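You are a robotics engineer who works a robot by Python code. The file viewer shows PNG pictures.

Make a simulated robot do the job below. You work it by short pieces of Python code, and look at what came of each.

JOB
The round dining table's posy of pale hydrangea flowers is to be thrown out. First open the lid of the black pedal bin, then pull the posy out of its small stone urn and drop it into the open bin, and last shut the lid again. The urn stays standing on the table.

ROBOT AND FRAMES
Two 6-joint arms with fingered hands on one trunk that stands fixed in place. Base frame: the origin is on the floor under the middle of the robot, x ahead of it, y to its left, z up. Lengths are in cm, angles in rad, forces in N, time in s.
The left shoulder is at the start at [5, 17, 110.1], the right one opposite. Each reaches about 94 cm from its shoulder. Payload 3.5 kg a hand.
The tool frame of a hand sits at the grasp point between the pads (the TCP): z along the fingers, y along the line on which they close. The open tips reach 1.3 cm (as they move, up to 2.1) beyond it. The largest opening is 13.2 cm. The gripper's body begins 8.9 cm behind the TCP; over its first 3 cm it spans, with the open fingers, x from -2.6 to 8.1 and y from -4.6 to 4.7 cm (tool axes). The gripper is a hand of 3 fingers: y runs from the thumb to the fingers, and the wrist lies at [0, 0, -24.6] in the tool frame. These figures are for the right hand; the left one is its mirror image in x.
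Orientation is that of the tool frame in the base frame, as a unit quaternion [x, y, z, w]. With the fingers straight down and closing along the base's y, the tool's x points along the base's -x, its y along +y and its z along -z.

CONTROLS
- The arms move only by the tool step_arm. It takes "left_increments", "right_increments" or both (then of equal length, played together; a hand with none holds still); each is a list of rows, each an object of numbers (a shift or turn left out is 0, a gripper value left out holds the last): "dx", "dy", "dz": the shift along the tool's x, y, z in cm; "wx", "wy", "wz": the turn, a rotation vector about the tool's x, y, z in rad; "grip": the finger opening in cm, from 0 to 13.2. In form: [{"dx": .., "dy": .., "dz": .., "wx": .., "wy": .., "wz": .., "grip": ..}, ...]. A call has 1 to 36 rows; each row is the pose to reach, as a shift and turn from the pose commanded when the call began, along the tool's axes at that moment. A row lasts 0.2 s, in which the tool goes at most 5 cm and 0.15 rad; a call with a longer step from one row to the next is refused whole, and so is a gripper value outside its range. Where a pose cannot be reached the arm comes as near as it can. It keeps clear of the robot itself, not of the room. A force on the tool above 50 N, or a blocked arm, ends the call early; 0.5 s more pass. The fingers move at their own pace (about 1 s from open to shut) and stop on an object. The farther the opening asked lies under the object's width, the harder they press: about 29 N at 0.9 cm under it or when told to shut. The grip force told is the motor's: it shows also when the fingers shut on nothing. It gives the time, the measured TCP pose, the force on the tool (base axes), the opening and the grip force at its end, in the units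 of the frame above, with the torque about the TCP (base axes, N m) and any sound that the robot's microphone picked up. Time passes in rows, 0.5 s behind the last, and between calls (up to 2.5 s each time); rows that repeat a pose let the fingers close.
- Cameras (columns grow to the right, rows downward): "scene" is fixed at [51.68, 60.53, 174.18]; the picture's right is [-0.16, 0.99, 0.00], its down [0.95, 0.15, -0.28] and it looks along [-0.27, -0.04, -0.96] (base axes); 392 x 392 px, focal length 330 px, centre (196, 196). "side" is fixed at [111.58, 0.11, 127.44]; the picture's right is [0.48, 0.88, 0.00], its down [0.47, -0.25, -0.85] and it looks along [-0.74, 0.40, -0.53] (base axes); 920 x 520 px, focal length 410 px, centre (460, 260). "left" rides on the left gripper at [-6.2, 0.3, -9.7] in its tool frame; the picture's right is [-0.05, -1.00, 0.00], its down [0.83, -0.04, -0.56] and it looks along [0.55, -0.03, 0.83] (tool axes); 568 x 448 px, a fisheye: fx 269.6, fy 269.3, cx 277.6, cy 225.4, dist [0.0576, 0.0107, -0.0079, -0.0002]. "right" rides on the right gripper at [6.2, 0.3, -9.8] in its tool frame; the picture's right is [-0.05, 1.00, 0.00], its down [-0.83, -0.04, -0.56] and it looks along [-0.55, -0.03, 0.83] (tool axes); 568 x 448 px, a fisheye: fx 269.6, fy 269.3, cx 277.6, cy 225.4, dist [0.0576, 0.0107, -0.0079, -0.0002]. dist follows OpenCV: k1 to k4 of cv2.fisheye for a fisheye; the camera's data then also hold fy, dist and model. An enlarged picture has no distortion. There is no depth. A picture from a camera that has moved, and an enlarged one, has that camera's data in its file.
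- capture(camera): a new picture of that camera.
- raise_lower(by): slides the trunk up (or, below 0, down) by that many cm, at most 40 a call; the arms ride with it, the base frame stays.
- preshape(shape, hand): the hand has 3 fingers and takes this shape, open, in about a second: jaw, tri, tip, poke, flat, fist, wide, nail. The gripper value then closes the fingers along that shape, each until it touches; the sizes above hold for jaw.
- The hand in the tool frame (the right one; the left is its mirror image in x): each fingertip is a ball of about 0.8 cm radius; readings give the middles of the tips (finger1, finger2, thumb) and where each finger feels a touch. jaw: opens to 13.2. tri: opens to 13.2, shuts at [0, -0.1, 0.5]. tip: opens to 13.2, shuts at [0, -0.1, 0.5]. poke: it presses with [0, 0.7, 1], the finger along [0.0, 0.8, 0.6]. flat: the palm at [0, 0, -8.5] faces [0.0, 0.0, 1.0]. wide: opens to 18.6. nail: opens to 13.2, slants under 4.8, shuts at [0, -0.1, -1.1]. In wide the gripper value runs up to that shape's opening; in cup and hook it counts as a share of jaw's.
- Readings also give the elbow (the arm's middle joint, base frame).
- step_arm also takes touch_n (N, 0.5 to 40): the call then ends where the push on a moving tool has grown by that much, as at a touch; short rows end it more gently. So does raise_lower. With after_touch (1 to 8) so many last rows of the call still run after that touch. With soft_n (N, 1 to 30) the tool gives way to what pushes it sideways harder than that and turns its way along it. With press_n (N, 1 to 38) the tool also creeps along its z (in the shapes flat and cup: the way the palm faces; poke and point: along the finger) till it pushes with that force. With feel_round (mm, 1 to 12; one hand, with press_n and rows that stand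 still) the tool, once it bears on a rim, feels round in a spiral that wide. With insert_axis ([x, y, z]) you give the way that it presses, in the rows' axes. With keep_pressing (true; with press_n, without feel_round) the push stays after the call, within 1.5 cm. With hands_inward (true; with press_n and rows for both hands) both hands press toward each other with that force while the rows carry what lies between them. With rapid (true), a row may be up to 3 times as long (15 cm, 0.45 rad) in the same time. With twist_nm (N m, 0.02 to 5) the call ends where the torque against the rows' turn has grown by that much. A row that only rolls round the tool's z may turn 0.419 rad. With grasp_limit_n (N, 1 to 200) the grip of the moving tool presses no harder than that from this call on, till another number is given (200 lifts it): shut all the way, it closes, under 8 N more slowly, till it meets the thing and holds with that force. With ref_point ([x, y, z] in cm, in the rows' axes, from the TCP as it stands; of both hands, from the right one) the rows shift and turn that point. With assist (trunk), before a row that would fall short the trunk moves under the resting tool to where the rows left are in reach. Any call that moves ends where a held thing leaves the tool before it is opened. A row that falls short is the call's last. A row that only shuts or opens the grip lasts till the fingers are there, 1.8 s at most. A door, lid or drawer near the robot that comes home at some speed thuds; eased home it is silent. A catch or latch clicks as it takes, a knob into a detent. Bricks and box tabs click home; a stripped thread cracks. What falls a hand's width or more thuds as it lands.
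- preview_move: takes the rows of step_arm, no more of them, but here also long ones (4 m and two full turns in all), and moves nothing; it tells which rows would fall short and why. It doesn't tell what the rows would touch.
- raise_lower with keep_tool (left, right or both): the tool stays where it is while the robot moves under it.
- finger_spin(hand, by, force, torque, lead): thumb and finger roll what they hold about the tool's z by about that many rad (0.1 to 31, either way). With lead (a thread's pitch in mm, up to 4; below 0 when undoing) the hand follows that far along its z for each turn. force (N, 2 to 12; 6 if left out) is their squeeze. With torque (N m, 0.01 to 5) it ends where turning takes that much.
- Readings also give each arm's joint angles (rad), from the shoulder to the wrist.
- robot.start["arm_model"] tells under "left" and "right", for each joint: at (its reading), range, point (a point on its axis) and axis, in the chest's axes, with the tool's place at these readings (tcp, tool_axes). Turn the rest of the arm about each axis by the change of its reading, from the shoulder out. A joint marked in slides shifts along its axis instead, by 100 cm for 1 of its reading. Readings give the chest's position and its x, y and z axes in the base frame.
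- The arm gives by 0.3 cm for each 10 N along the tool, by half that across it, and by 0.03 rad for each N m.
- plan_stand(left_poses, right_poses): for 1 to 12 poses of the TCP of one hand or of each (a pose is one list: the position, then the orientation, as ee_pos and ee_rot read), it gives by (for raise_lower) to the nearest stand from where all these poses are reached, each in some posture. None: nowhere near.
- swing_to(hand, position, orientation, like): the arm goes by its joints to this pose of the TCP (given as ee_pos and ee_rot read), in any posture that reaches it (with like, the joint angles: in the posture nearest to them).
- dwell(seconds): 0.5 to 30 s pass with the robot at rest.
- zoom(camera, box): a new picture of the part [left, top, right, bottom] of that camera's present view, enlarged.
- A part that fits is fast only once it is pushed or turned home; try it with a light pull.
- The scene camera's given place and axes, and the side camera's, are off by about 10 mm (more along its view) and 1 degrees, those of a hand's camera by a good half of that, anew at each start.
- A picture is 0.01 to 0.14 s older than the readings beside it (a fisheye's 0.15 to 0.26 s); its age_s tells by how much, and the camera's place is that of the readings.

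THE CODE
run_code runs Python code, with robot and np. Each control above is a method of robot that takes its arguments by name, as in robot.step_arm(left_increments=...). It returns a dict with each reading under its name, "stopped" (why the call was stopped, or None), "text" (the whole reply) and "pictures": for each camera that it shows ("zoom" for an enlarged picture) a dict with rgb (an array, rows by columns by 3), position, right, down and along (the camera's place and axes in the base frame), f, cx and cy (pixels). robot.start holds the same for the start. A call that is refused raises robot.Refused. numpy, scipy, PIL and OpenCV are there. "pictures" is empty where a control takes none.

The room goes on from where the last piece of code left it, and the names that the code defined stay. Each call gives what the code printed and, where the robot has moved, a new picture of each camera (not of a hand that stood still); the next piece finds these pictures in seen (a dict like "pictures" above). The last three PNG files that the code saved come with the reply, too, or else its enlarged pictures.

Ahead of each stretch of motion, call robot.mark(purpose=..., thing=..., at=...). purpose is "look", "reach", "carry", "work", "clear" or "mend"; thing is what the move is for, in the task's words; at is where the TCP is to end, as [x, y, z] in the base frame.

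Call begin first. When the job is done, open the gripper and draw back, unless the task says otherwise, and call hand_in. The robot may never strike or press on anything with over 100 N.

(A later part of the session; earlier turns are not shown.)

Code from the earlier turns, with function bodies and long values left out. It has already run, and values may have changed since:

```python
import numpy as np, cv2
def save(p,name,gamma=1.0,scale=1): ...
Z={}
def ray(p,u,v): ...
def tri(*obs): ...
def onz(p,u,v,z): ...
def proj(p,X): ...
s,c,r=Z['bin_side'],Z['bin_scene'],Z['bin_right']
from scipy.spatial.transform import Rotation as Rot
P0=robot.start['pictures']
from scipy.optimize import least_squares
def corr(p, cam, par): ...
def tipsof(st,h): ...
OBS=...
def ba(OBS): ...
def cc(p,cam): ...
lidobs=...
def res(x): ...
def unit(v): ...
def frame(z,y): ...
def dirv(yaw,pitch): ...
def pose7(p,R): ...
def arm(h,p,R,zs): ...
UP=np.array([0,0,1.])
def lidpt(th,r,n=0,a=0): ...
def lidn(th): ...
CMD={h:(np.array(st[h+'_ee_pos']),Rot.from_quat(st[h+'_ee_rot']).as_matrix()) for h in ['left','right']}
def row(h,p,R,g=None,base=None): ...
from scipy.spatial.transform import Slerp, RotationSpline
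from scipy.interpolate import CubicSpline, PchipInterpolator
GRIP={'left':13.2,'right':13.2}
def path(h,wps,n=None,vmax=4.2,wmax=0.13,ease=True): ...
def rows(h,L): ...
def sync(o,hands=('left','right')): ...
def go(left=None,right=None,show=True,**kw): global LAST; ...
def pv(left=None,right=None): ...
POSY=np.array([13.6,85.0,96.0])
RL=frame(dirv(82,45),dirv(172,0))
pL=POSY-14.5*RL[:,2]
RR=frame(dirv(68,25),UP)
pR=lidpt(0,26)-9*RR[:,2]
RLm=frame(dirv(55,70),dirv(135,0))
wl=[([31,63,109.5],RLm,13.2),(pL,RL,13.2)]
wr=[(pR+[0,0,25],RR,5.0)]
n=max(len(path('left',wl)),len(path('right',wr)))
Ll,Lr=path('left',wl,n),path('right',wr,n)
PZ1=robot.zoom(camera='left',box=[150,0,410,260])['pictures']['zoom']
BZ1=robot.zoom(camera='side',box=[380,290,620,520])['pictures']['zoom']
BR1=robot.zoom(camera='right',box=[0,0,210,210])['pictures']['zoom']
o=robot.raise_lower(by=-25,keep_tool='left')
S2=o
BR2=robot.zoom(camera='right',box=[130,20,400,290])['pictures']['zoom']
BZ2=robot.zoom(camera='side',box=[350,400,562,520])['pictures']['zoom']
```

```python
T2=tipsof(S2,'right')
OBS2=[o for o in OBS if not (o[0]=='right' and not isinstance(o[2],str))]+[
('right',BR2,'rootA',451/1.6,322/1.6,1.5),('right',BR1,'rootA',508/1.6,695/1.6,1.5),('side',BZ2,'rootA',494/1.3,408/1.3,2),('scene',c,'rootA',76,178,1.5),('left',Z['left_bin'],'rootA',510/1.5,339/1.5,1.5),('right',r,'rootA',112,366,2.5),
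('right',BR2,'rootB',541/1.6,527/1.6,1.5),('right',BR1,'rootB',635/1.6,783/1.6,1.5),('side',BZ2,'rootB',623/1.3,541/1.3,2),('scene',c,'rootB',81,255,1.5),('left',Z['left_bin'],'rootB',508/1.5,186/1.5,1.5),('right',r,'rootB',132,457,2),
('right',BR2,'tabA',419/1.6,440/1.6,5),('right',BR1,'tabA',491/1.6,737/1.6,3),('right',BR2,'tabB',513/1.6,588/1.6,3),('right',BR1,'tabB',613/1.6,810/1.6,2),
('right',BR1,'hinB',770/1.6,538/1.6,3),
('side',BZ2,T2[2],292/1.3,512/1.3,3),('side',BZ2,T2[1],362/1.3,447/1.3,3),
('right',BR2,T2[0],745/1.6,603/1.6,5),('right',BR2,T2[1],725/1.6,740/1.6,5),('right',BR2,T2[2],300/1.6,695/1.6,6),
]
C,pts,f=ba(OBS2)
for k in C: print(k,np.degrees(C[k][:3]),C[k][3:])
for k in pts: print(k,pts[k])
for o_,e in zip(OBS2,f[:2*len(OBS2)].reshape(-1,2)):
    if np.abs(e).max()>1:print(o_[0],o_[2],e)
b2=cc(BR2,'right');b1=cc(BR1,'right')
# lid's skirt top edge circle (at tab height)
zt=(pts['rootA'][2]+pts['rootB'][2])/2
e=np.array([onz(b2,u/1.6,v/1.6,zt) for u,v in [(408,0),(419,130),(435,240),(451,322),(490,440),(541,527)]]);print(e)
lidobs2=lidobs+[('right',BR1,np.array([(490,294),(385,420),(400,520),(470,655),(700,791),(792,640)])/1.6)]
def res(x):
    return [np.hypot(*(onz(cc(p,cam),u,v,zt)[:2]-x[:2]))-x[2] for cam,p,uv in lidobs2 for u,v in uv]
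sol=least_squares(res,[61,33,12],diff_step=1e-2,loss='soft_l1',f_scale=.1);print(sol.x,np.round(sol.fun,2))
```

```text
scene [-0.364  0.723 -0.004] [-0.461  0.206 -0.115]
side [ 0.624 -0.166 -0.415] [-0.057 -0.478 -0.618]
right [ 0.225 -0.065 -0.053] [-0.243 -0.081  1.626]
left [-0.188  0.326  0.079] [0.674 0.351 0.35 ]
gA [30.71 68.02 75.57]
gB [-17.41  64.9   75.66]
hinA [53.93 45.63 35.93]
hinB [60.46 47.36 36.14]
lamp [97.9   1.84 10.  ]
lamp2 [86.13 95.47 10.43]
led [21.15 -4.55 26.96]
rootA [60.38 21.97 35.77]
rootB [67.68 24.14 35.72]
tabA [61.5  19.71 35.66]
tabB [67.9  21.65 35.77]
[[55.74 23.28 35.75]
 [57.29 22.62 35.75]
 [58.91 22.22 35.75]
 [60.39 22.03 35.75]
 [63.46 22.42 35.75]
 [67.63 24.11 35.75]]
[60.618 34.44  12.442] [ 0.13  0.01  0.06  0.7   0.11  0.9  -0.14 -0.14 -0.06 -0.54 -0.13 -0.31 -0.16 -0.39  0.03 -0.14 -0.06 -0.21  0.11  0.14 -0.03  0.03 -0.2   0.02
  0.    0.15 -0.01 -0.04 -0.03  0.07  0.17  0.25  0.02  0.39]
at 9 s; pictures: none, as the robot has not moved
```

```python
BINC=np.array([60.62,34.42,35.6]);U=unit([.285,-.9586,0]);A=np.cross(UP,U);H=BINC-12.5*U
# dome height from silhouette
def dome_gap(hh,uv):
    o,d=ray(b2,*uv);t=np.linspace(5,50,2000);X=o+t[:,None]*d
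    return np.min(np.sqrt(((X[:,0]-BINC[0])**2+(X[:,1]-BINC[1])**2)/12.4**2+((X[:,2]-35.75)/hh)**2))
for hh in [2,2.5,3,3.5]:print(hh,[round(dome_gap(hh,(u/1.6,v/1.6)),3) for u,v in [(765,100),(745,260),(700,400),(640,505)]])
def Rlid(th):
    k=th/90;return frame(dirv(68-13*min(k,1),25+20*min(k,1.05)),lidn(th))
def tcp_for_thumb(X,R,g): return X-R@np.array([0,-(0.92+g/2),0.42])
def lidcoords(X,th):
    t=np.radians(th);v=X-H;return np.array([v@(U*np.cos(t)+UP*np.sin(t)),v@A,v@lidn(th)])
def lidpose(th,g,r=25.95,n=-1.05,a=0.0):
    R=Rlid(th);return (tcp_for_thumb(lidpt(th,r,n,a),R,g),R,g)
def j7(h,p,R,zs):
    sh=np.array([5.05,17.07 if h=='left' else -16.93,zs]);f=unit(np.array(p)-24.6*R[:,2]-sh);ax=unit(np.cross(f,R[:,2]))
    return np.arctan2(ax@R[:,0],ax@R[:,1])
print('j7 ref',j7('right',*CMD['right'],85.25),S2['right_joint angles'])
for th in range(0,101,10):
    g=2.2;p,R,_=lidpose(th,g)
    f1=p+R@[1.2,.85+g/2,.55];f2=p+R@[-1.2,.85+g/2,.55]
    w=p-24.6*R[:,2];kn=p+R@[1.2,6.8,-4.5]
    print(th,p.round(1),lidcoords(f1,th).round(1),lidcoords(f2,th).round(1),arm('right',p,R,85.25),round(j7('right',p,R,85.25),2),'table gap w/kn',round(np.hypot(*(w[:2]-[4.1,112]))-76.5,1),round(np.hypot(*(kn[:2]-[4.1,112]))-76.5,1))
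pv(right=[lidpose(th,2.2) for th in range(0,101,5)])
```

```text
2 [np.float64(1.465), np.float64(1.483), np.float64(1.247), np.float64(1.056)]
2.5 [np.float64(1.29), np.float64(1.316), np.float64(1.155), np.float64(1.035)]
3 [np.float64(1.143), np.float64(1.175), np.float64(1.076), np.float64(1.016)]
3.5 [np.float64(1.021), np.float64(1.059), np.float64(1.009), np.float64(0.999)]
j7 ref -0.445530395738344 [-0.204, 0.96, 0.0, 0.183, 1.492, -0.857, -2.019]
0 [64.6 22.  36.6] [23.8  0.2  2.5] [25.3  2.1  2.5] {'w': array([56.3,  1.3, 47. ]), 'L': np.float64(66.5), 'yaw': 20, 'el': -35, 'wp': 43} -0.45 table gap w/kn 45.9 31.7
10 [64.4 22.3 41. ] [24.1 -0.1  2.7] [25.5  1.8  2.7] {'w': array([55.7,  2.3, 52.3]), 'L': np.float64(63.4), 'yaw': 21, 'el': -31, 'wp': 40} -0.42 table gap w/kn 44.8 30.4
20 [63.9 23.4 45.4] [24.4 -0.3  2.8] [25.8  1.6  2.8] {'w': array([54.9,  4. , 57.5]), 'L': np.float64(60.8), 'yaw': 23, 'el': -27, 'wp': 37} -0.36 table gap w/kn 42.9 28.5
30 [63.3 25.2 49.5] [24.7 -0.6  2.9] [26.1  1.4  2.9] {'w': array([54. ,  6.5, 62.4]), 'L': np.float64(58.9), 'yaw': 26, 'el': -23, 'wp': 35} -0.26 table gap w/kn 40.2 25.9
40 [62.4 27.7 53.2] [25.  -0.8  2.9] [26.4  1.2  2.9] {'w': array([52.9,  9.6, 66.9]), 'L': np.float64(57.7), 'yaw': 29, 'el': -19, 'wp': 33} -0.13 table gap w/kn 36.9 22.7
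50 [61.4 30.8 56.4] [25.3 -1.   2.9] [26.7  0.9  2.9] {'w': array([51.7, 13.4, 70.9]), 'L': np.float64(57.5), 'yaw': 33, 'el': -14, 'wp': 33} 0.01 table gap w/kn 33.0 19.0
60 [60.2 34.3 59. ] [25.6 -1.3  2.9] [27.   0.7  2.9] {'w': array([50.4, 17.7, 74.3]), 'L': np.float64(58.1), 'yaw': 37, 'el': -11, 'wp': 34} 0.15 table gap w/kn 28.5 14.8
70 [58.9 38.2 61. ] [25.9 -1.5  2.8] [27.4  0.5  2.8] {'w': array([49. , 22.4, 76.9]), 'L': np.float64(59.6), 'yaw': 42, 'el': -8, 'wp': 36} 0.26 table gap w/kn 23.7 10.4
80 [57.6 42.4 62.1] [26.2 -1.7  2.7] [27.7  0.2  2.7] {'w': array([47.6, 27.4, 78.8]), 'L': np.float64(61.7), 'yaw': 46, 'el': -6, 'wp': 38} 0.34 table gap w/kn 18.7 5.9
90 [56.1 46.7 62.5] [26.5 -1.9  2.6] [28.  -0.1  2.6] {'w': array([46.2, 32.5, 79.9]), 'L': np.float64(64.5), 'yaw': 50, 'el': -5, 'wp': 40} 0.38 table gap w/kn 13.5 1.2
100 [54.7 51.  62.2] [26.7 -2.3  2.3] [28.3 -0.4  2.3] {'w': array([44.9, 37. , 79.9]), 'L': np.float64(67.3), 'yaw': 54, 'el': -5, 'wp': 41} 0.36 table gap w/kn 8.9 -3.1
every row is in reach
right fingertips at the last pose, as now bent (base frame): [[52.1, 53.2, 61.8], [53.7, 54.0, 63.4], [56.8, 48.4, 60.9]]
at 9 s; pictures: scene, side
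```

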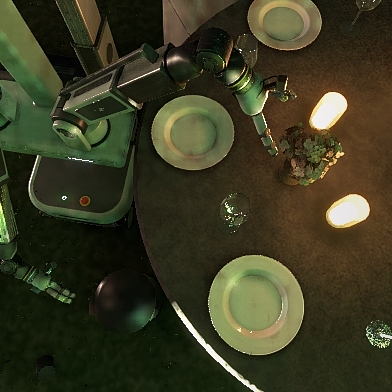

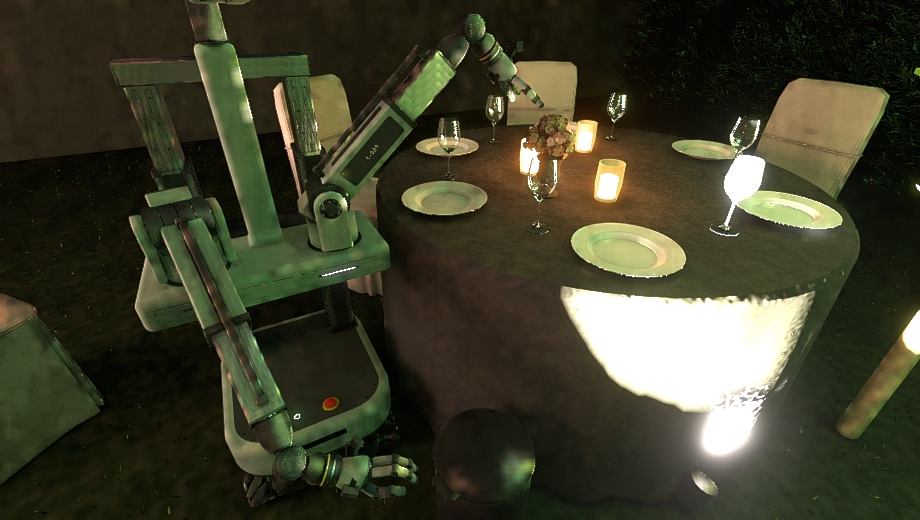

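```python
TC=np.array([4.1,112.0])
sc=cc(P0['scene'],'scene')
edge=np.array([onz(sc,u/2.5,v/2.5,75.6) for u,v in [(597,0),(430,145),(385,235),(342,420),(352,545),(392,670),(437,752),(520,862),(660,978)]])
sd0=cc(P0['side'],'side')
edge2=np.array([onz(sd0,u,v,75.6) for u,v in [(562,288),(700,297),(810,282),(859,235),(800,170),(640,131),(420,239)]])
E=np.vstack([edge,edge2])
sol2=least_squares(lambda x:np.hypot(*(E[:,:2]-x[:2]).T)-x[2],[10,120,80],loss='soft_l1');print(sol2.x,sol2.fun);TC=sol2.x[:2];TRAD=sol2.x[2]
for p,uv in [(b1,np.array([(0,122),(175,240),(350,385),(800,632),(900,618)])/1.6),(cc(r,'right'),[(212,10),(224,72),(270,163),(382,417),(410,445),(470,465),(510,510)]),(cc(Z['left_bin'],'left'),np.array([(0,335),(95,430),(130,490),(140,570),(197,660),(240,850)])/1.5)]:
    X=np.array([onz(p,u,v,1.0) for u,v in uv]);print(X[:,:2].round(0).tolist(),np.hypot(*(X[:,:2]-TC).T).round(1))
CZ=robot.zoom(camera='side',box=[340,150,480,440])['pictures']['zoom'];save(CZ,'a.png',0.5,1.5)
CS=robot.zoom(camera='scene',box=[120,220,220,320])['pictures']['zoom'];save(CS,'b.png',0.5,2)
```

```text
[  4.169 113.378  77.786] [ 0.216  0.224 -0.494 -0.062  0.03  -0.102 -0.411 -0.536 -1.012  1.13  -0.229  0.11   0.117  4.847 -1.493  1.379]
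[[35.0, 38.0], [39.0, 41.0], [46.0, 45.0], [82.0, 87.0], [94.0, 126.0]] [81.9 80.3 80.5 81.9 91. ]
[[30.0, 36.0], [35.0, 37.0], [42.0, 44.0], [68.0, 62.0], [72.0, 67.0], [75.0, 76.0], [81.0, 83.0]] [82.  81.9 79.6 82.  82.1 79.9 82.4]
[[62.0, 58.0], [55.0, 49.0], [50.0, 46.0], [43.0, 44.0], [35.0, 37.0], [15.0, 30.0]] [79.5 81.8 82.  79.6 82.2 84.1]
at 9 s; pictures: a.png, b.png
```

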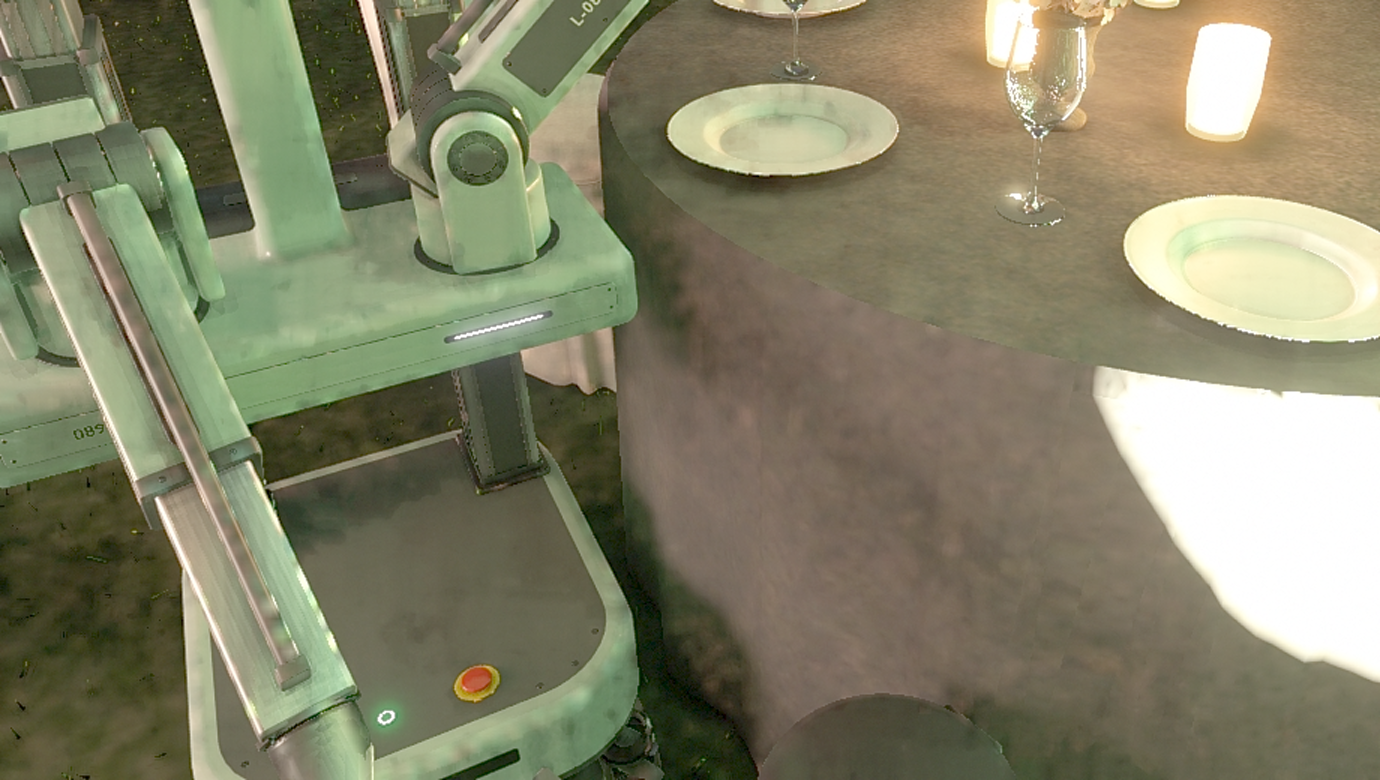

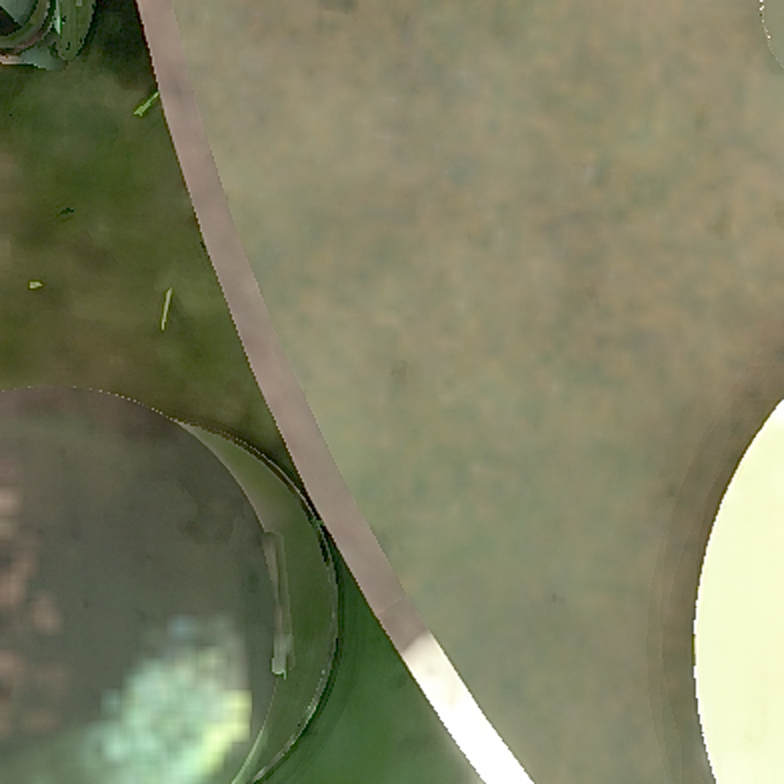

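```python
def Rlid(th):
    k=min(th/85,1.05);R=frame(dirv(68-2*k,25+13*k),lidn(th));return R@Rot.from_rotvec([0,0,-np.radians(12)*k*k]).as_matrix()
ph=np.linspace(0,np.pi/2,200)
def lid_dist(q):  # q lid coords; distance from dome and tab
    rho=np.hypot(q[0]-12.5,q[1]);d1=np.min(np.hypot(rho-12.4*np.cos(ph),q[2]-0.15-3.6*np.sin(ph)))
    d2=np.linalg.norm([max(q[0]-26.8,24-q[0],0),max(abs(q[1])-3.7,0),max(q[2]-.15,0)]);return min(d1,d2)-0.85
def glid(th): return float(np.interp(th,[0,30,60,85],[3.2,2.6,1.9,1.6]))
def rl(th): return float(np.interp(th,[0,12],[26.2,25.85]))
for th in [0,5,10,20,30,40,50,60,70,80,85,90]:
    g=glid(th);p,R,_=lidpose(th,g,rl(th),a=0.5)
    f1=p+R@[1.2,.85+g/2,.55];f2=p+R@[-1.2,.85+g/2,.55];kn=p+R@[1.2,6.3,-4.5]
    a_=arm('right',p,R,85.25)
    print(th,p.round(1),lidcoords(f1,th).round(1),round(lid_dist(lidcoords(f1,th)),2),round(lid_dist(lidcoords(f2,th)),2),a_['L'],round(j7('right',p,R,85.25)-1.573,2),'cloth gap',round(np.hypot(*(kn[:2]-TC))-80,1))
pin=lidpose(0,3.6,26.2,-1.55,0.5);pmid=lidpose(0,4.4,29.2,-1.3,-1.6)
L=path('right',[pmid,pin],vmax=1.8)
for x in L:print(x[0].round(2),lidcoords(x[0]+x[1]@[0,-(.92+x[2]/2),.42],0).round(2),round(x[2],1))
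robot.mark(purpose='reach',thing='lid of the black pedal bin',at=[float(x) for x in pin[0]])
o=go(right=L);S3=o
BR3=robot.zoom(camera='right',box=[170,90,420,340])['pictures']['zoom'];save(BR3,'a.png',0.5,1.5)
BZ3=robot.zoom(camera='side',box=[380,430,540,520])['pictures']['zoom'];save(BZ3,'b.png',0.6,1.2)
```

```text
0 [65.3 22.1 37. ] [23.7  0.9  3.4] 0.68 1.59 66.8 -2.0 cloth gap 29.7
5 [65.1 22.3 39.2] [23.8  0.7  3.4] 0.72 1.6 65.3 -2.0 cloth gap 29.1
10 [64.9 22.7 41.4] [23.9  0.5  3.4] 0.76 1.61 64.0 -2.0 cloth gap 28.3
20 [64.3 23.8 45.6] [24.3  0.1  3.4] 0.89 1.74 61.7 -1.97 cloth gap 26.5
30 [63.6 25.5 49.6] [24.7 -0.3  3.3] 1.0 1.9 60.0 -1.94 cloth gap 24.1
40 [62.7 27.8 53.2] [25.1 -0.7  3. ] 1.04 2.0 58.9 -1.89 cloth gap 21.1
50 [61.7 30.8 56.3] [25.4 -1.   2.7] 1.02 1.9 58.5 -1.84 cloth gap 17.6
60 [60.5 34.2 58.9] [25.7 -1.3  2.4] 0.95 1.63 58.8 -1.79 cloth gap 13.7
70 [59.2 38.  60.7] [25.8 -1.6  2.1] 0.91 1.46 59.8 -1.76 cloth gap 9.6
80 [57.8 42.1 61.9] [25.9 -1.8  1.8] 0.76 1.26 61.4 -1.75 cloth gap 5.2
85 [57.1 44.1 62.1] [25.9 -1.9  1.6] 0.58 1.16 62.4 -1.75 cloth gap 3.1
90 [56.4 46.3 62.2] [25.9 -2.1  1.4] 0.45 1.09 63.5 -1.77 cloth gap 1.0
[61.9  14.25 40.01] [33.03 -5.18  1.16] 4.9
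[62.37 15.07 39.39] [32.36 -4.48  0.58] 4.8
[63.05 16.32 38.52] [31.33 -3.45 -0.21] 4.7
[63.7  17.64 37.78] [30.22 -2.44 -0.88] 4.5
[64.28 19.05 37.24] [29.   -1.45 -1.34] 4.3
[64.8  20.57 36.91] [27.63 -0.47 -1.5 ] 4.0
[65.13 21.62 36.76] [26.68  0.18 -1.54] 3.7
[65.29 22.14 36.69] [26.2   0.5  -1.55] 3.6
right pos err [-0.01 -0.17 -0.16] rot err 0.004
t: 10.7
left_ee_pos: [12.19, 74.85, 106.32]
left_ee_rot: [-0.606, 0.698, 0.248, 0.29]
left_ft_force: [0.2, 0.6, 0.0]
left_torque: [0.03, 0.01, 0.0]
left_gripper_width: 13.21
left_grip_force: 0.1
left_shape: jaw
left_fingertips: [[-1.22, 7.39, 0.52], [1.28, 7.44, 0.51], [-0.04, -7.52, 0.41]]
left_joint angles: [1.457, 2.328, 0.0, 0.141, 0.023, -1.546, 1.553]
left_elbow: [8.97, 50.3, 116.87]
right_ee_pos: [65.28, 21.97, 36.53]
right_ee_rot: [0.161, 0.827, 0.529, 0.102]
right_ft_force: [0.5, -0.3, 0.0]
right_torque: [0.04, 0.05, -0.02]
right_gripper_width: 3.67
right_grip_force: 0.1
right_shape: jaw
right_fingertips: [[1.2, 2.57, 0.54], [-1.18, 2.62, 0.51], [-0.04, -2.67, 0.33]]
right_joint angles: [-0.337, 0.962, 0.0, 0.251, 1.569, -0.752, -2.012]
right_elbow: [49.17, -1.47, 52.55]
right joints allow a turn about the tool's z of: [4.887, -0.873]
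trunk travel left (down, up): [-33.6, 37.4]
chest position: [-0.04, 0.18, 85.25]
chest axes: [[1.0, 0.0, 0.0003], [0.0, 1.0, -0.0008], [-0.0003, 0.0008, 1.0]]
at 11 s; pictures: scene, right, side, a.png, b.png
```

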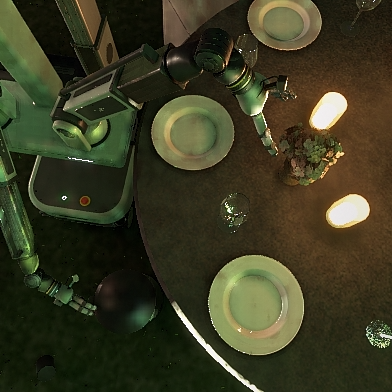

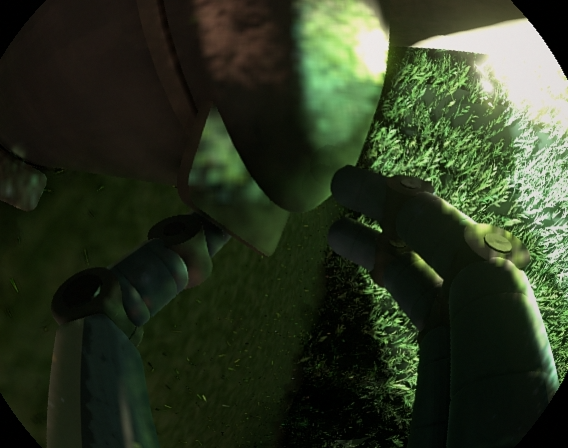

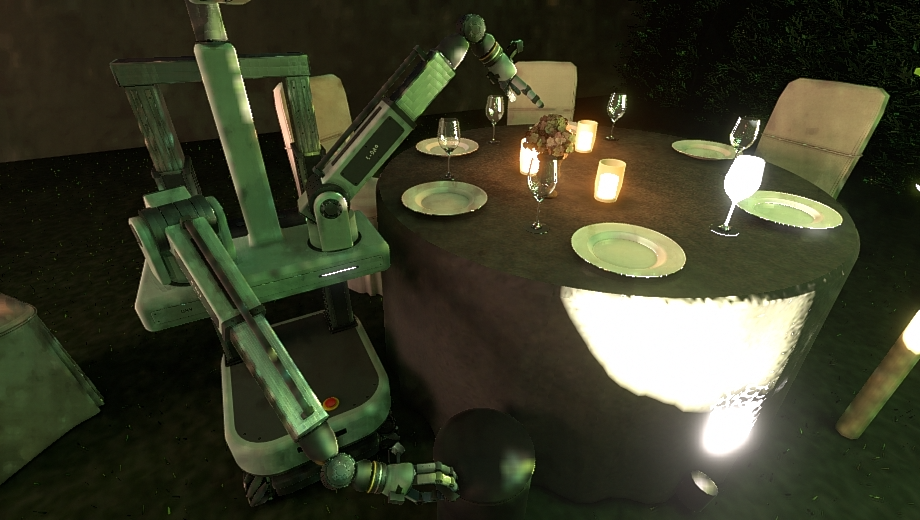

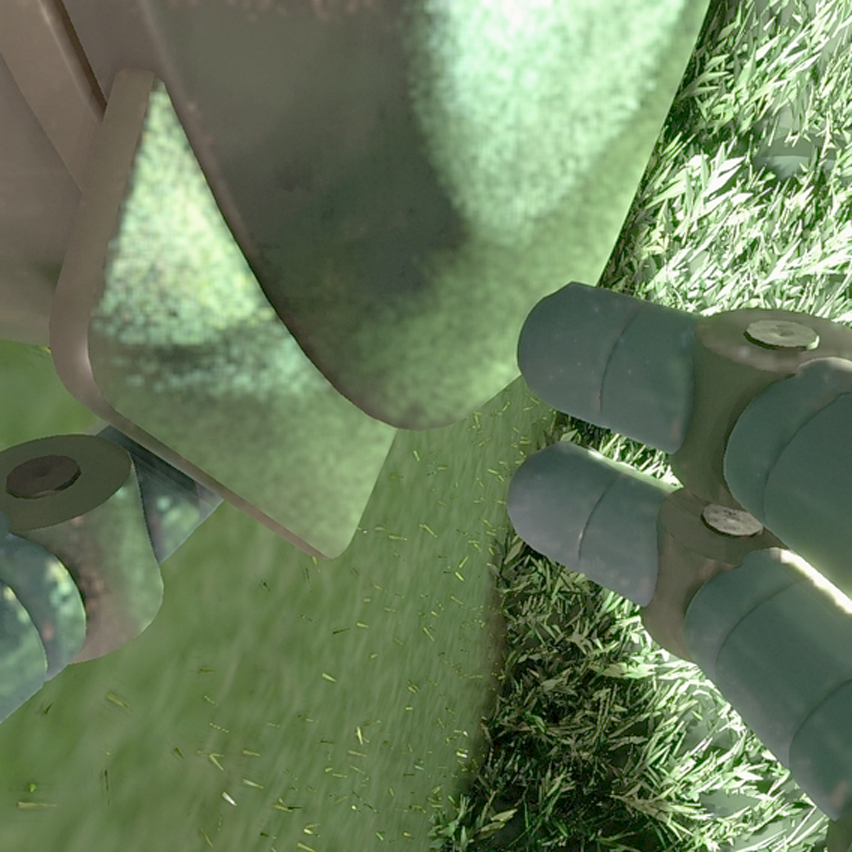

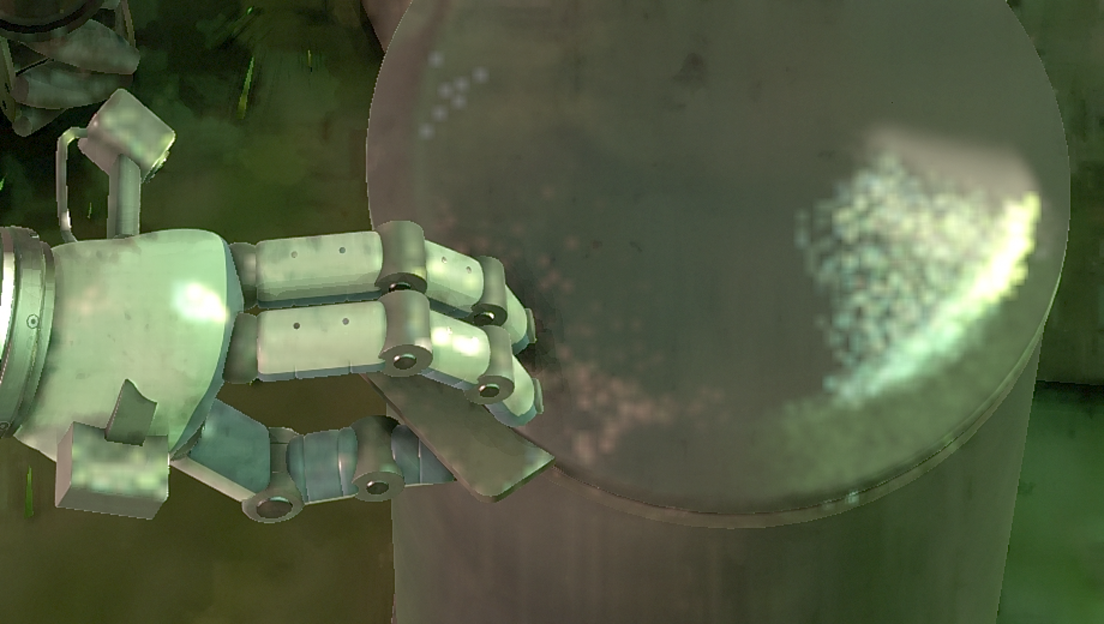

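```python
def arc(ths,n=-1.05): return [lidpose(t,glid(t),rl(t),n,0.5) for t in ths]
L=arc([0.3,2,5,9,14,20,26,32,38,42.5,45])
robot.mark(purpose='work',thing='lid of the black pedal bin',at=[float(x) for x in L[-1][0]])
o=go(right=L);S4=o
BR4=robot.zoom(camera='right',box=[150,60,430,340])['pictures']['zoom'];save(BR4,'a.png',0.5,1.5)
BZ4=robot.zoom(camera='side',box=[330,330,620,520])['pictures']['zoom'];save(BZ4,'b.png',0.6,1.2)
```

```text
right pos err [-0.   -0.25 -0.12] rot err 0.007
t: 13.6
left_ee_pos: [12.19, 74.87, 106.31]
left_ee_rot: [-0.606, 0.698, 0.248, 0.29]
left_ft_force: [0.5, 0.0, 0.4]
left_torque: [0.02, -0.03, 0.01]
left_gripper_width: 13.21
left_grip_force: 0.0
left_shape: jaw
left_fingertips: [[-1.22, 7.39, 0.52], [1.28, 7.44, 0.51], [-0.04, -7.52, 0.41]]
left_joint angles: [1.457, 2.328, 0.0, 0.141, 0.023, -1.546, 1.553]
left_elbow: [8.97, 50.3, 116.87]
right_ee_pos: [62.23, 29.0, 54.74]
right_ee_rot: [-0.053, 0.872, 0.436, 0.216]
right_ft_force: [0.4, -0.5, -0.4]
right_torque: [-0.02, -0.01, -0.01]
right_gripper_width: 2.48
right_grip_force: 0.1
right_shape: jaw
right_fingertips: [[1.22, 1.91, 0.46], [-1.21, 1.92, 0.59], [-0.02, -2.31, 0.4]]
right_touch: [-, -, [-0.09, -1.55, 0.52]]
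right_joint angles: [-0.499, 1.265, 0.0, 0.166, 1.051, -0.654, -1.864]
right_elbow: [45.68, 5.08, 70.99]
right joints allow a turn about the tool's z of: [4.887, -1.047]
trunk travel left (down, up): [-33.6, 37.4]
chest position: [-0.03, 0.19, 85.25]
chest axes: [[1.0, 0.0, 0.0003], [0.0, 1.0, -0.0009], [-0.0003, 0.0009, 1.0]]
at 14 s; pictures: scene, right, side, a.png, b.png
```

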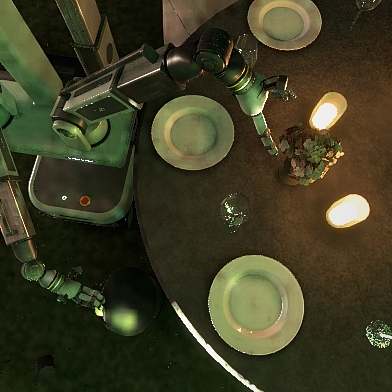

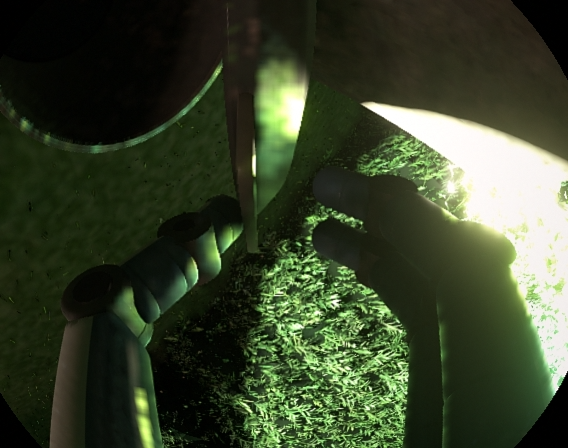

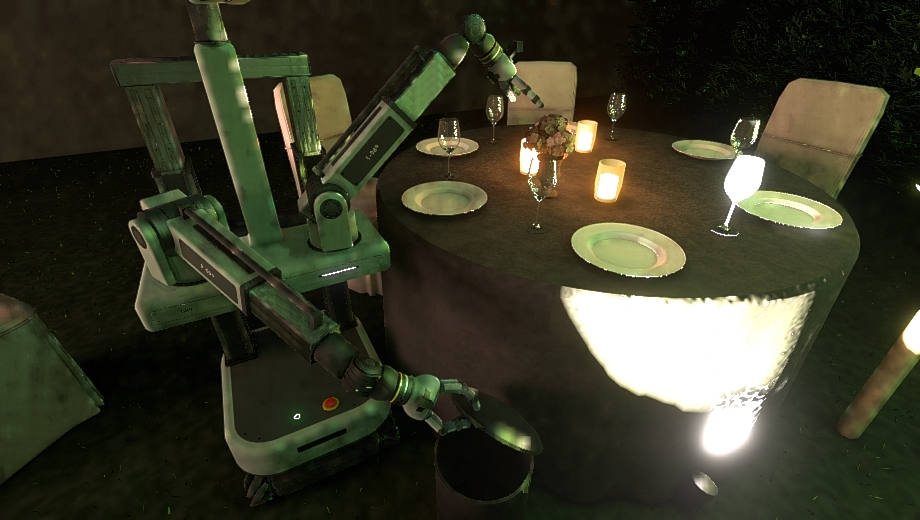

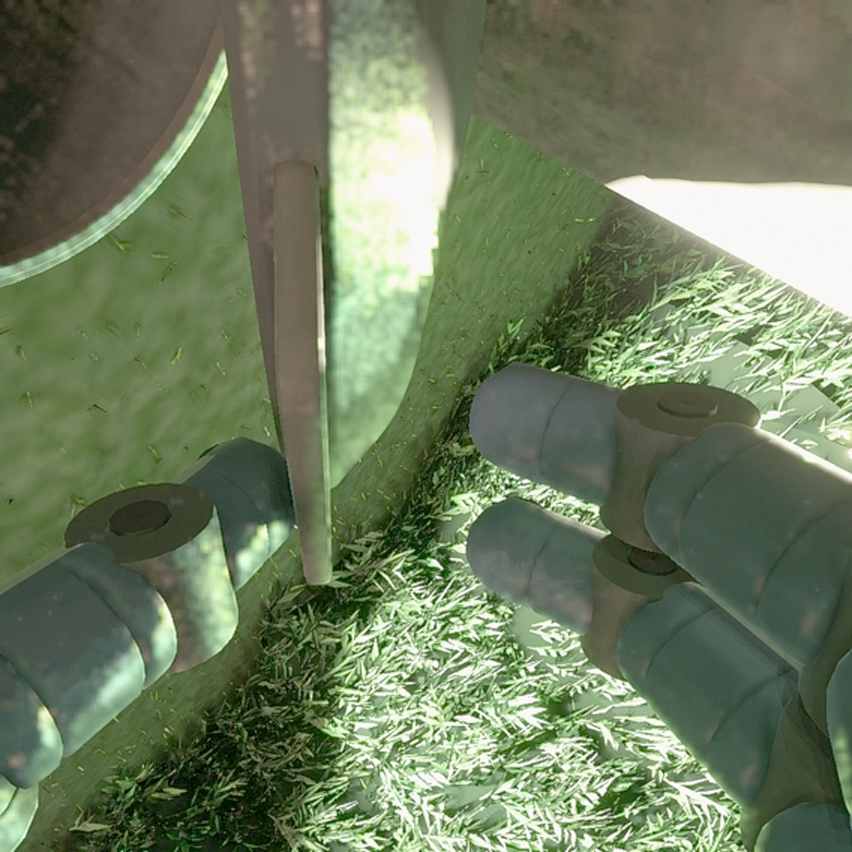

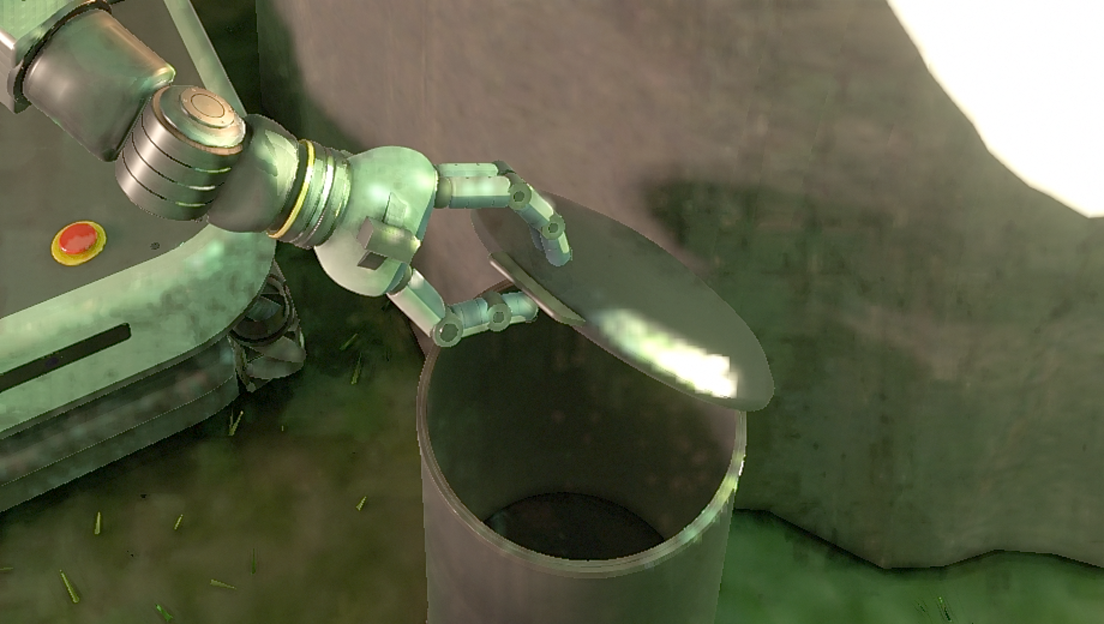

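```python
b4=cc(BR4,'right')
for th in [44,44.5,45]:print(th,(proj(b4,[lidpt(th,24.3,0,-3.8),lidpt(th,26.7,0,3.3)])*1.5).round(0).tolist())
L=arc([47,51,56,62,67,71,74])
robot.mark(purpose='work',thing='lid of the black pedal bin',at=[float(x) for x in arc([85])[0][0]])
o=go(right=L,show=False);print(o['stopped'],o['right_ft_force'],o.get('right_touch'))
if not o['stopped'] and np.linalg.norm(o['right_ft_force'])<2.5:
    o=go(right=arc([75,76.5,78,79.5,81,82.5,84,85]),touch_n=2.0)
S5=o
BR5=robot.zoom(camera='right',box=[150,60,430,340])['pictures']['zoom'];save(BR5,'a.png',0.5,1.5)
BZ5=robot.zoom(camera='side',box=[370,300,660,520])['pictures']['zoom'];save(BZ5,'b.png',0.6,1.2)
BS5=robot.zoom(camera='scene',box=[75,235,195,355])['pictures']['zoom'];save(BS5,'c.png',0.55,2)
```

```text
44 [[298.0, 198.0], [322.0, 599.0]]
44.5 [[318.0, 198.0], [334.0, 599.0]]
45 [[337.0, 198.0], [347.0, 598.0]]
right pos err [-0.04 -0.22 -0.1 ] rot err 0.004
None [-0.2, 0.1, -0.8] [None, None, [-0.2, -0.97, 0.74]]
right pos err [-0.09 -0.31 -0.06] rot err 0.004
t: 18.2
left_ee_pos: [12.14, 74.84, 106.33]
left_ee_rot: [-0.606, 0.698, 0.248, 0.289]
left_ft_force: [0.2, 0.6, 0.2]
left_torque: [-0.02, -0.01, -0.01]
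left_gripper_width: 13.21
left_grip_force: 0.1
left_shape: jaw
left_fingertips: [[-1.22, 7.39, 0.52], [1.28, 7.44, 0.51], [-0.04, -7.52, 0.41]]
left_joint angles: [1.457, 2.328, 0.0, 0.141, 0.023, -1.546, 1.553]
left_elbow: [8.97, 50.3, 116.87]
right_ee_pos: [57.06, 43.84, 62.09]
right_ee_rot: [-0.296, 0.848, 0.321, 0.299]
right_ft_force: [1.0, 0.2, 1.0]
right_torque: [0.01, 0.0, 0.0]
right_gripper_width: 1.76
right_grip_force: 0.0
right_shape: jaw
right_fingertips: [[1.18, 1.59, 0.53], [-1.13, 1.66, 0.56], [-0.02, -1.8, 0.42]]
right_joint angles: [-0.773, 1.442, 0.0, 0.202, 0.517, -0.634, -1.758]
right_elbow: [42.29, 19.39, 78.68]
right joints allow a turn about the tool's z of: [4.712, -1.222]
trunk travel left (down, up): [-33.6, 37.4]
chest position: [-0.04, 0.21, 85.25]
chest axes: [[1.0, 0.0, 0.0004], [0.0, 1.0, -0.001], [-0.0004, 0.001, 1.0]]
at 18 s; pictures: scene, right, side, a.png, b.png, c.png
```

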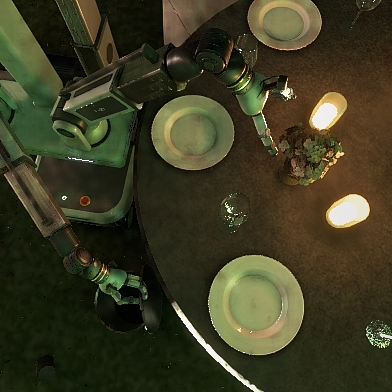

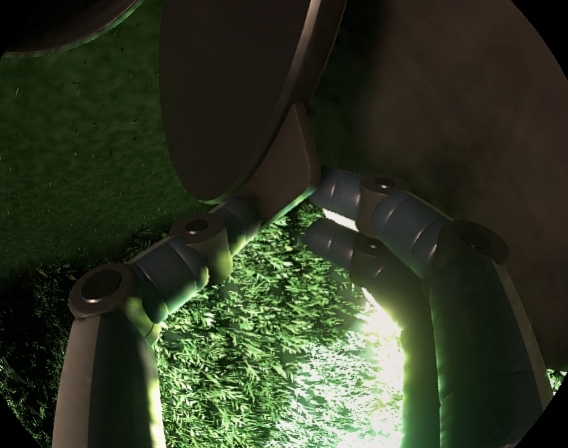

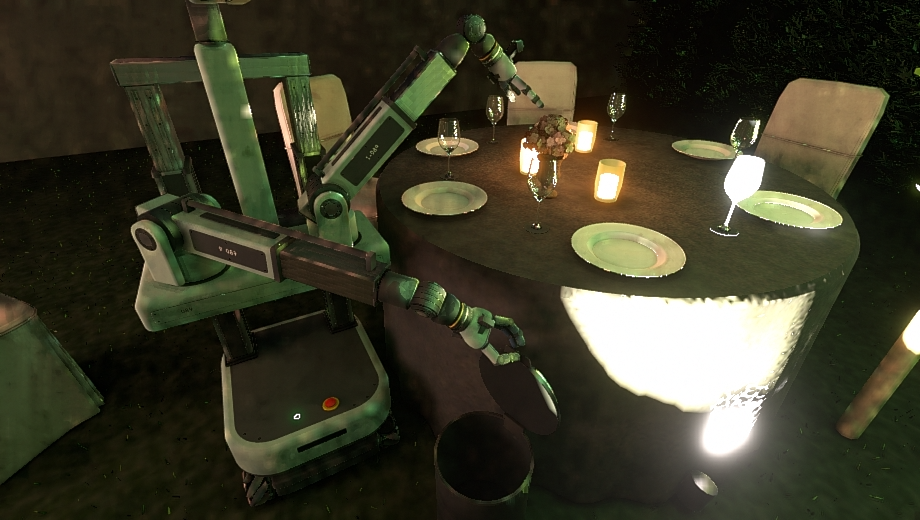

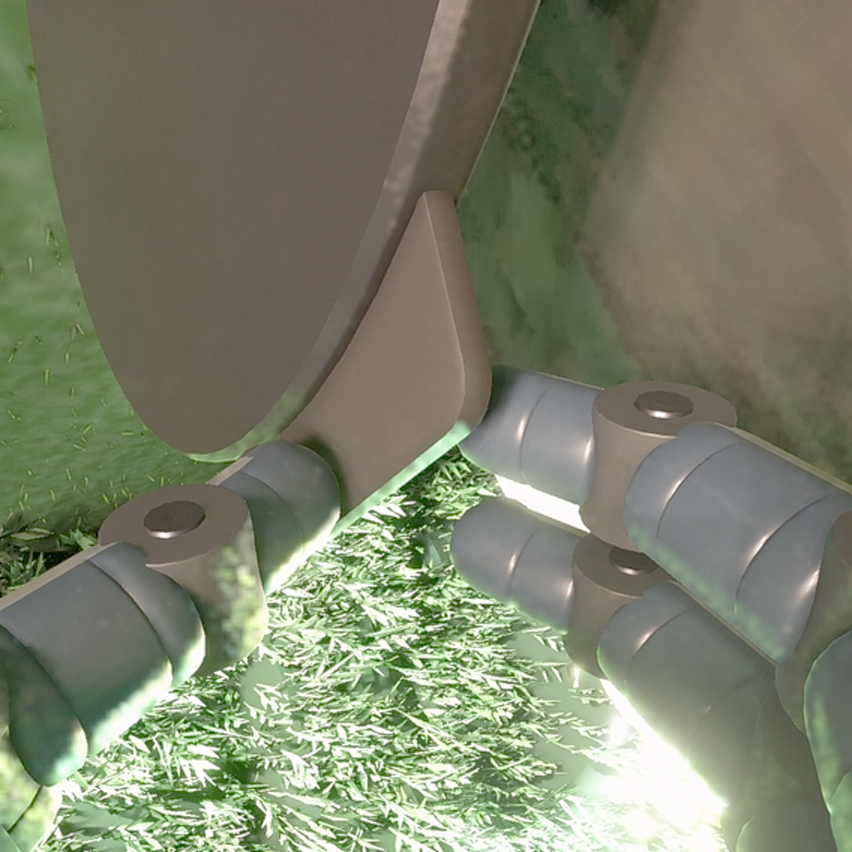

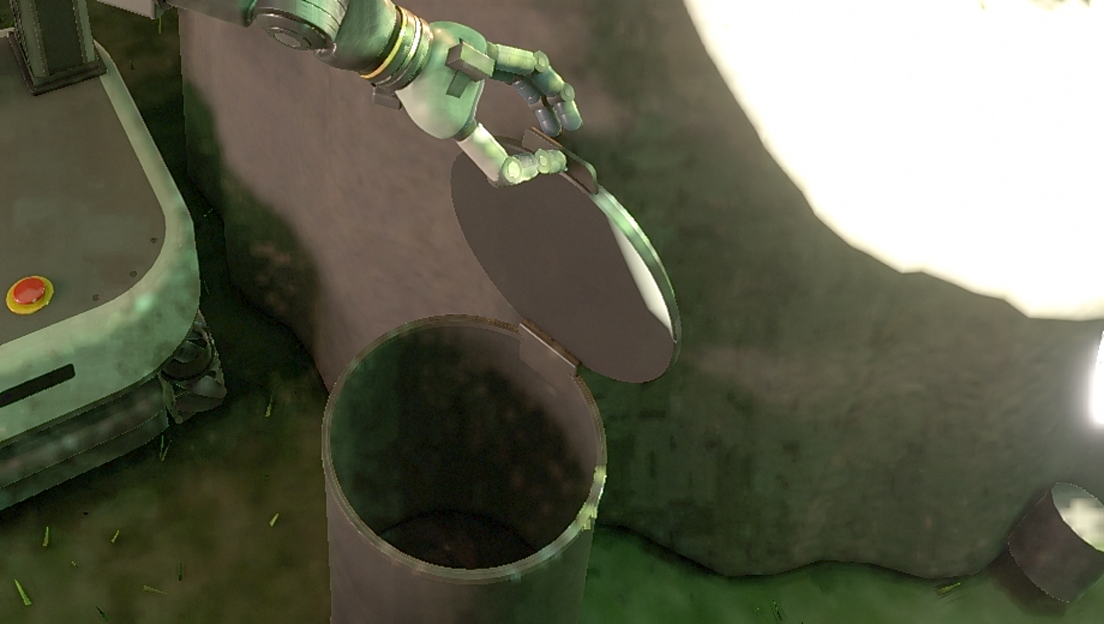

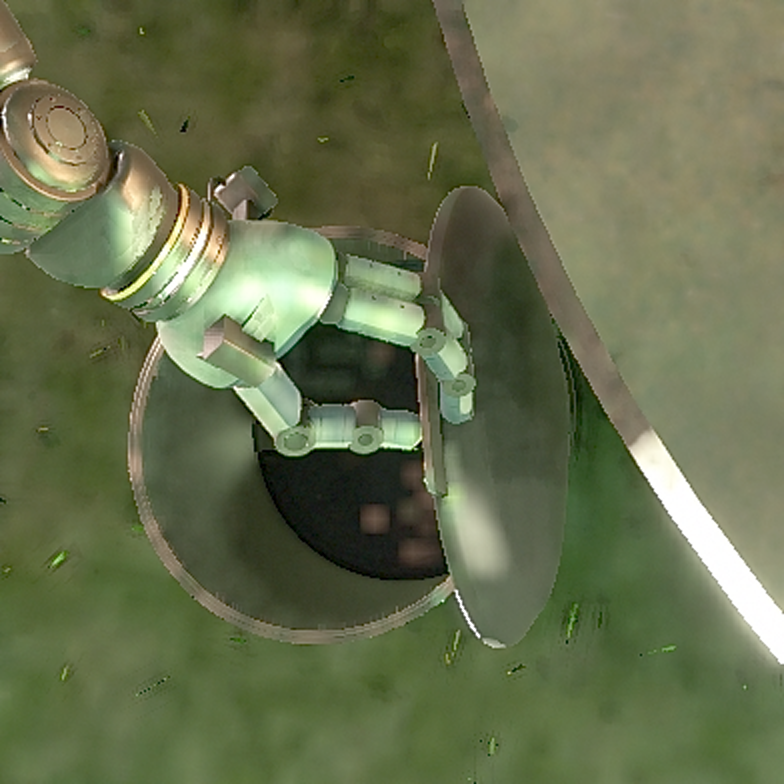

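```python
robot.mark(purpose='work',thing='lid of the black pedal bin',at=[float(x) for x in arc([92])[0][0]])
o=go(right=arc([86,87,88,89,90,91,92]),touch_n=2.0)
S6=o
BR6=robot.zoom(camera='right',box=[150,60,430,340])['pictures']['zoom'];save(BR6,'a.png',0.5,1.5)
BZ6=robot.zoom(camera='side',box=[450,300,620,440])['pictures']['zoom'];save(BZ6,'b.png',0.6,1.2)
BS6=robot.zoom(camera='scene',box=[105,250,195,340])['pictures']['zoom'];save(BS6,'c.png',0.55,2)
```

```text
right pos err [-0.18 -0.32 -0.1 ] rot err 0.004
t: 20.8
left_ee_pos: [12.14, 74.84, 106.34]
left_ee_rot: [-0.606, 0.698, 0.248, 0.29]
left_ft_force: [0.2, 0.3, 0.3]
left_torque: [0.01, 0.01, 0.04]
left_gripper_width: 13.21
left_grip_force: 0.1
left_shape: jaw
left_fingertips: [[-1.22, 7.39, 0.52], [1.28, 7.44, 0.51], [-0.04, -7.52, 0.41]]
left_joint angles: [1.457, 2.328, 0.0, 0.141, 0.023, -1.546, 1.553]
left_elbow: [8.97, 50.3, 116.87]
right_ee_pos: [55.96, 46.79, 62.12]
right_ee_rot: [-0.341, 0.833, 0.299, 0.315]
right_ft_force: [1.0, -1.4, 0.0]
right_torque: [-0.04, 0.02, -0.01]
right_gripper_width: 1.69
right_grip_force: 0.0
right_shape: jaw
right_fingertips: [[1.18, 1.59, 0.53], [-1.13, 1.66, 0.56], [-0.02, -1.8, 0.42]]
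right_touch: [-, -, [-0.23, -1.21, 0.86]]
right_joint angles: [-0.817, 1.449, 0.0, 0.216, 0.452, -0.623, -1.785]
right_elbow: [41.56, 21.78, 78.73]
right joints allow a turn about the tool's z of: [4.712, -1.222]
trunk travel left (down, up): [-33.8, 37.2]
chest position: [-0.04, 0.2, 85.25]
chest axes: [[1.0, 0.0, 0.0004], [0.0, 1.0, -0.001], [-0.0004, 0.001, 1.0]]
stopped in row 7 (right hand): the force on the tool changed by as much as was asked; the commanded pose now lies on the row's line, as far along as the tool got
at 21 s; pictures: scene, right, side, a.png, b.png, c.png
```

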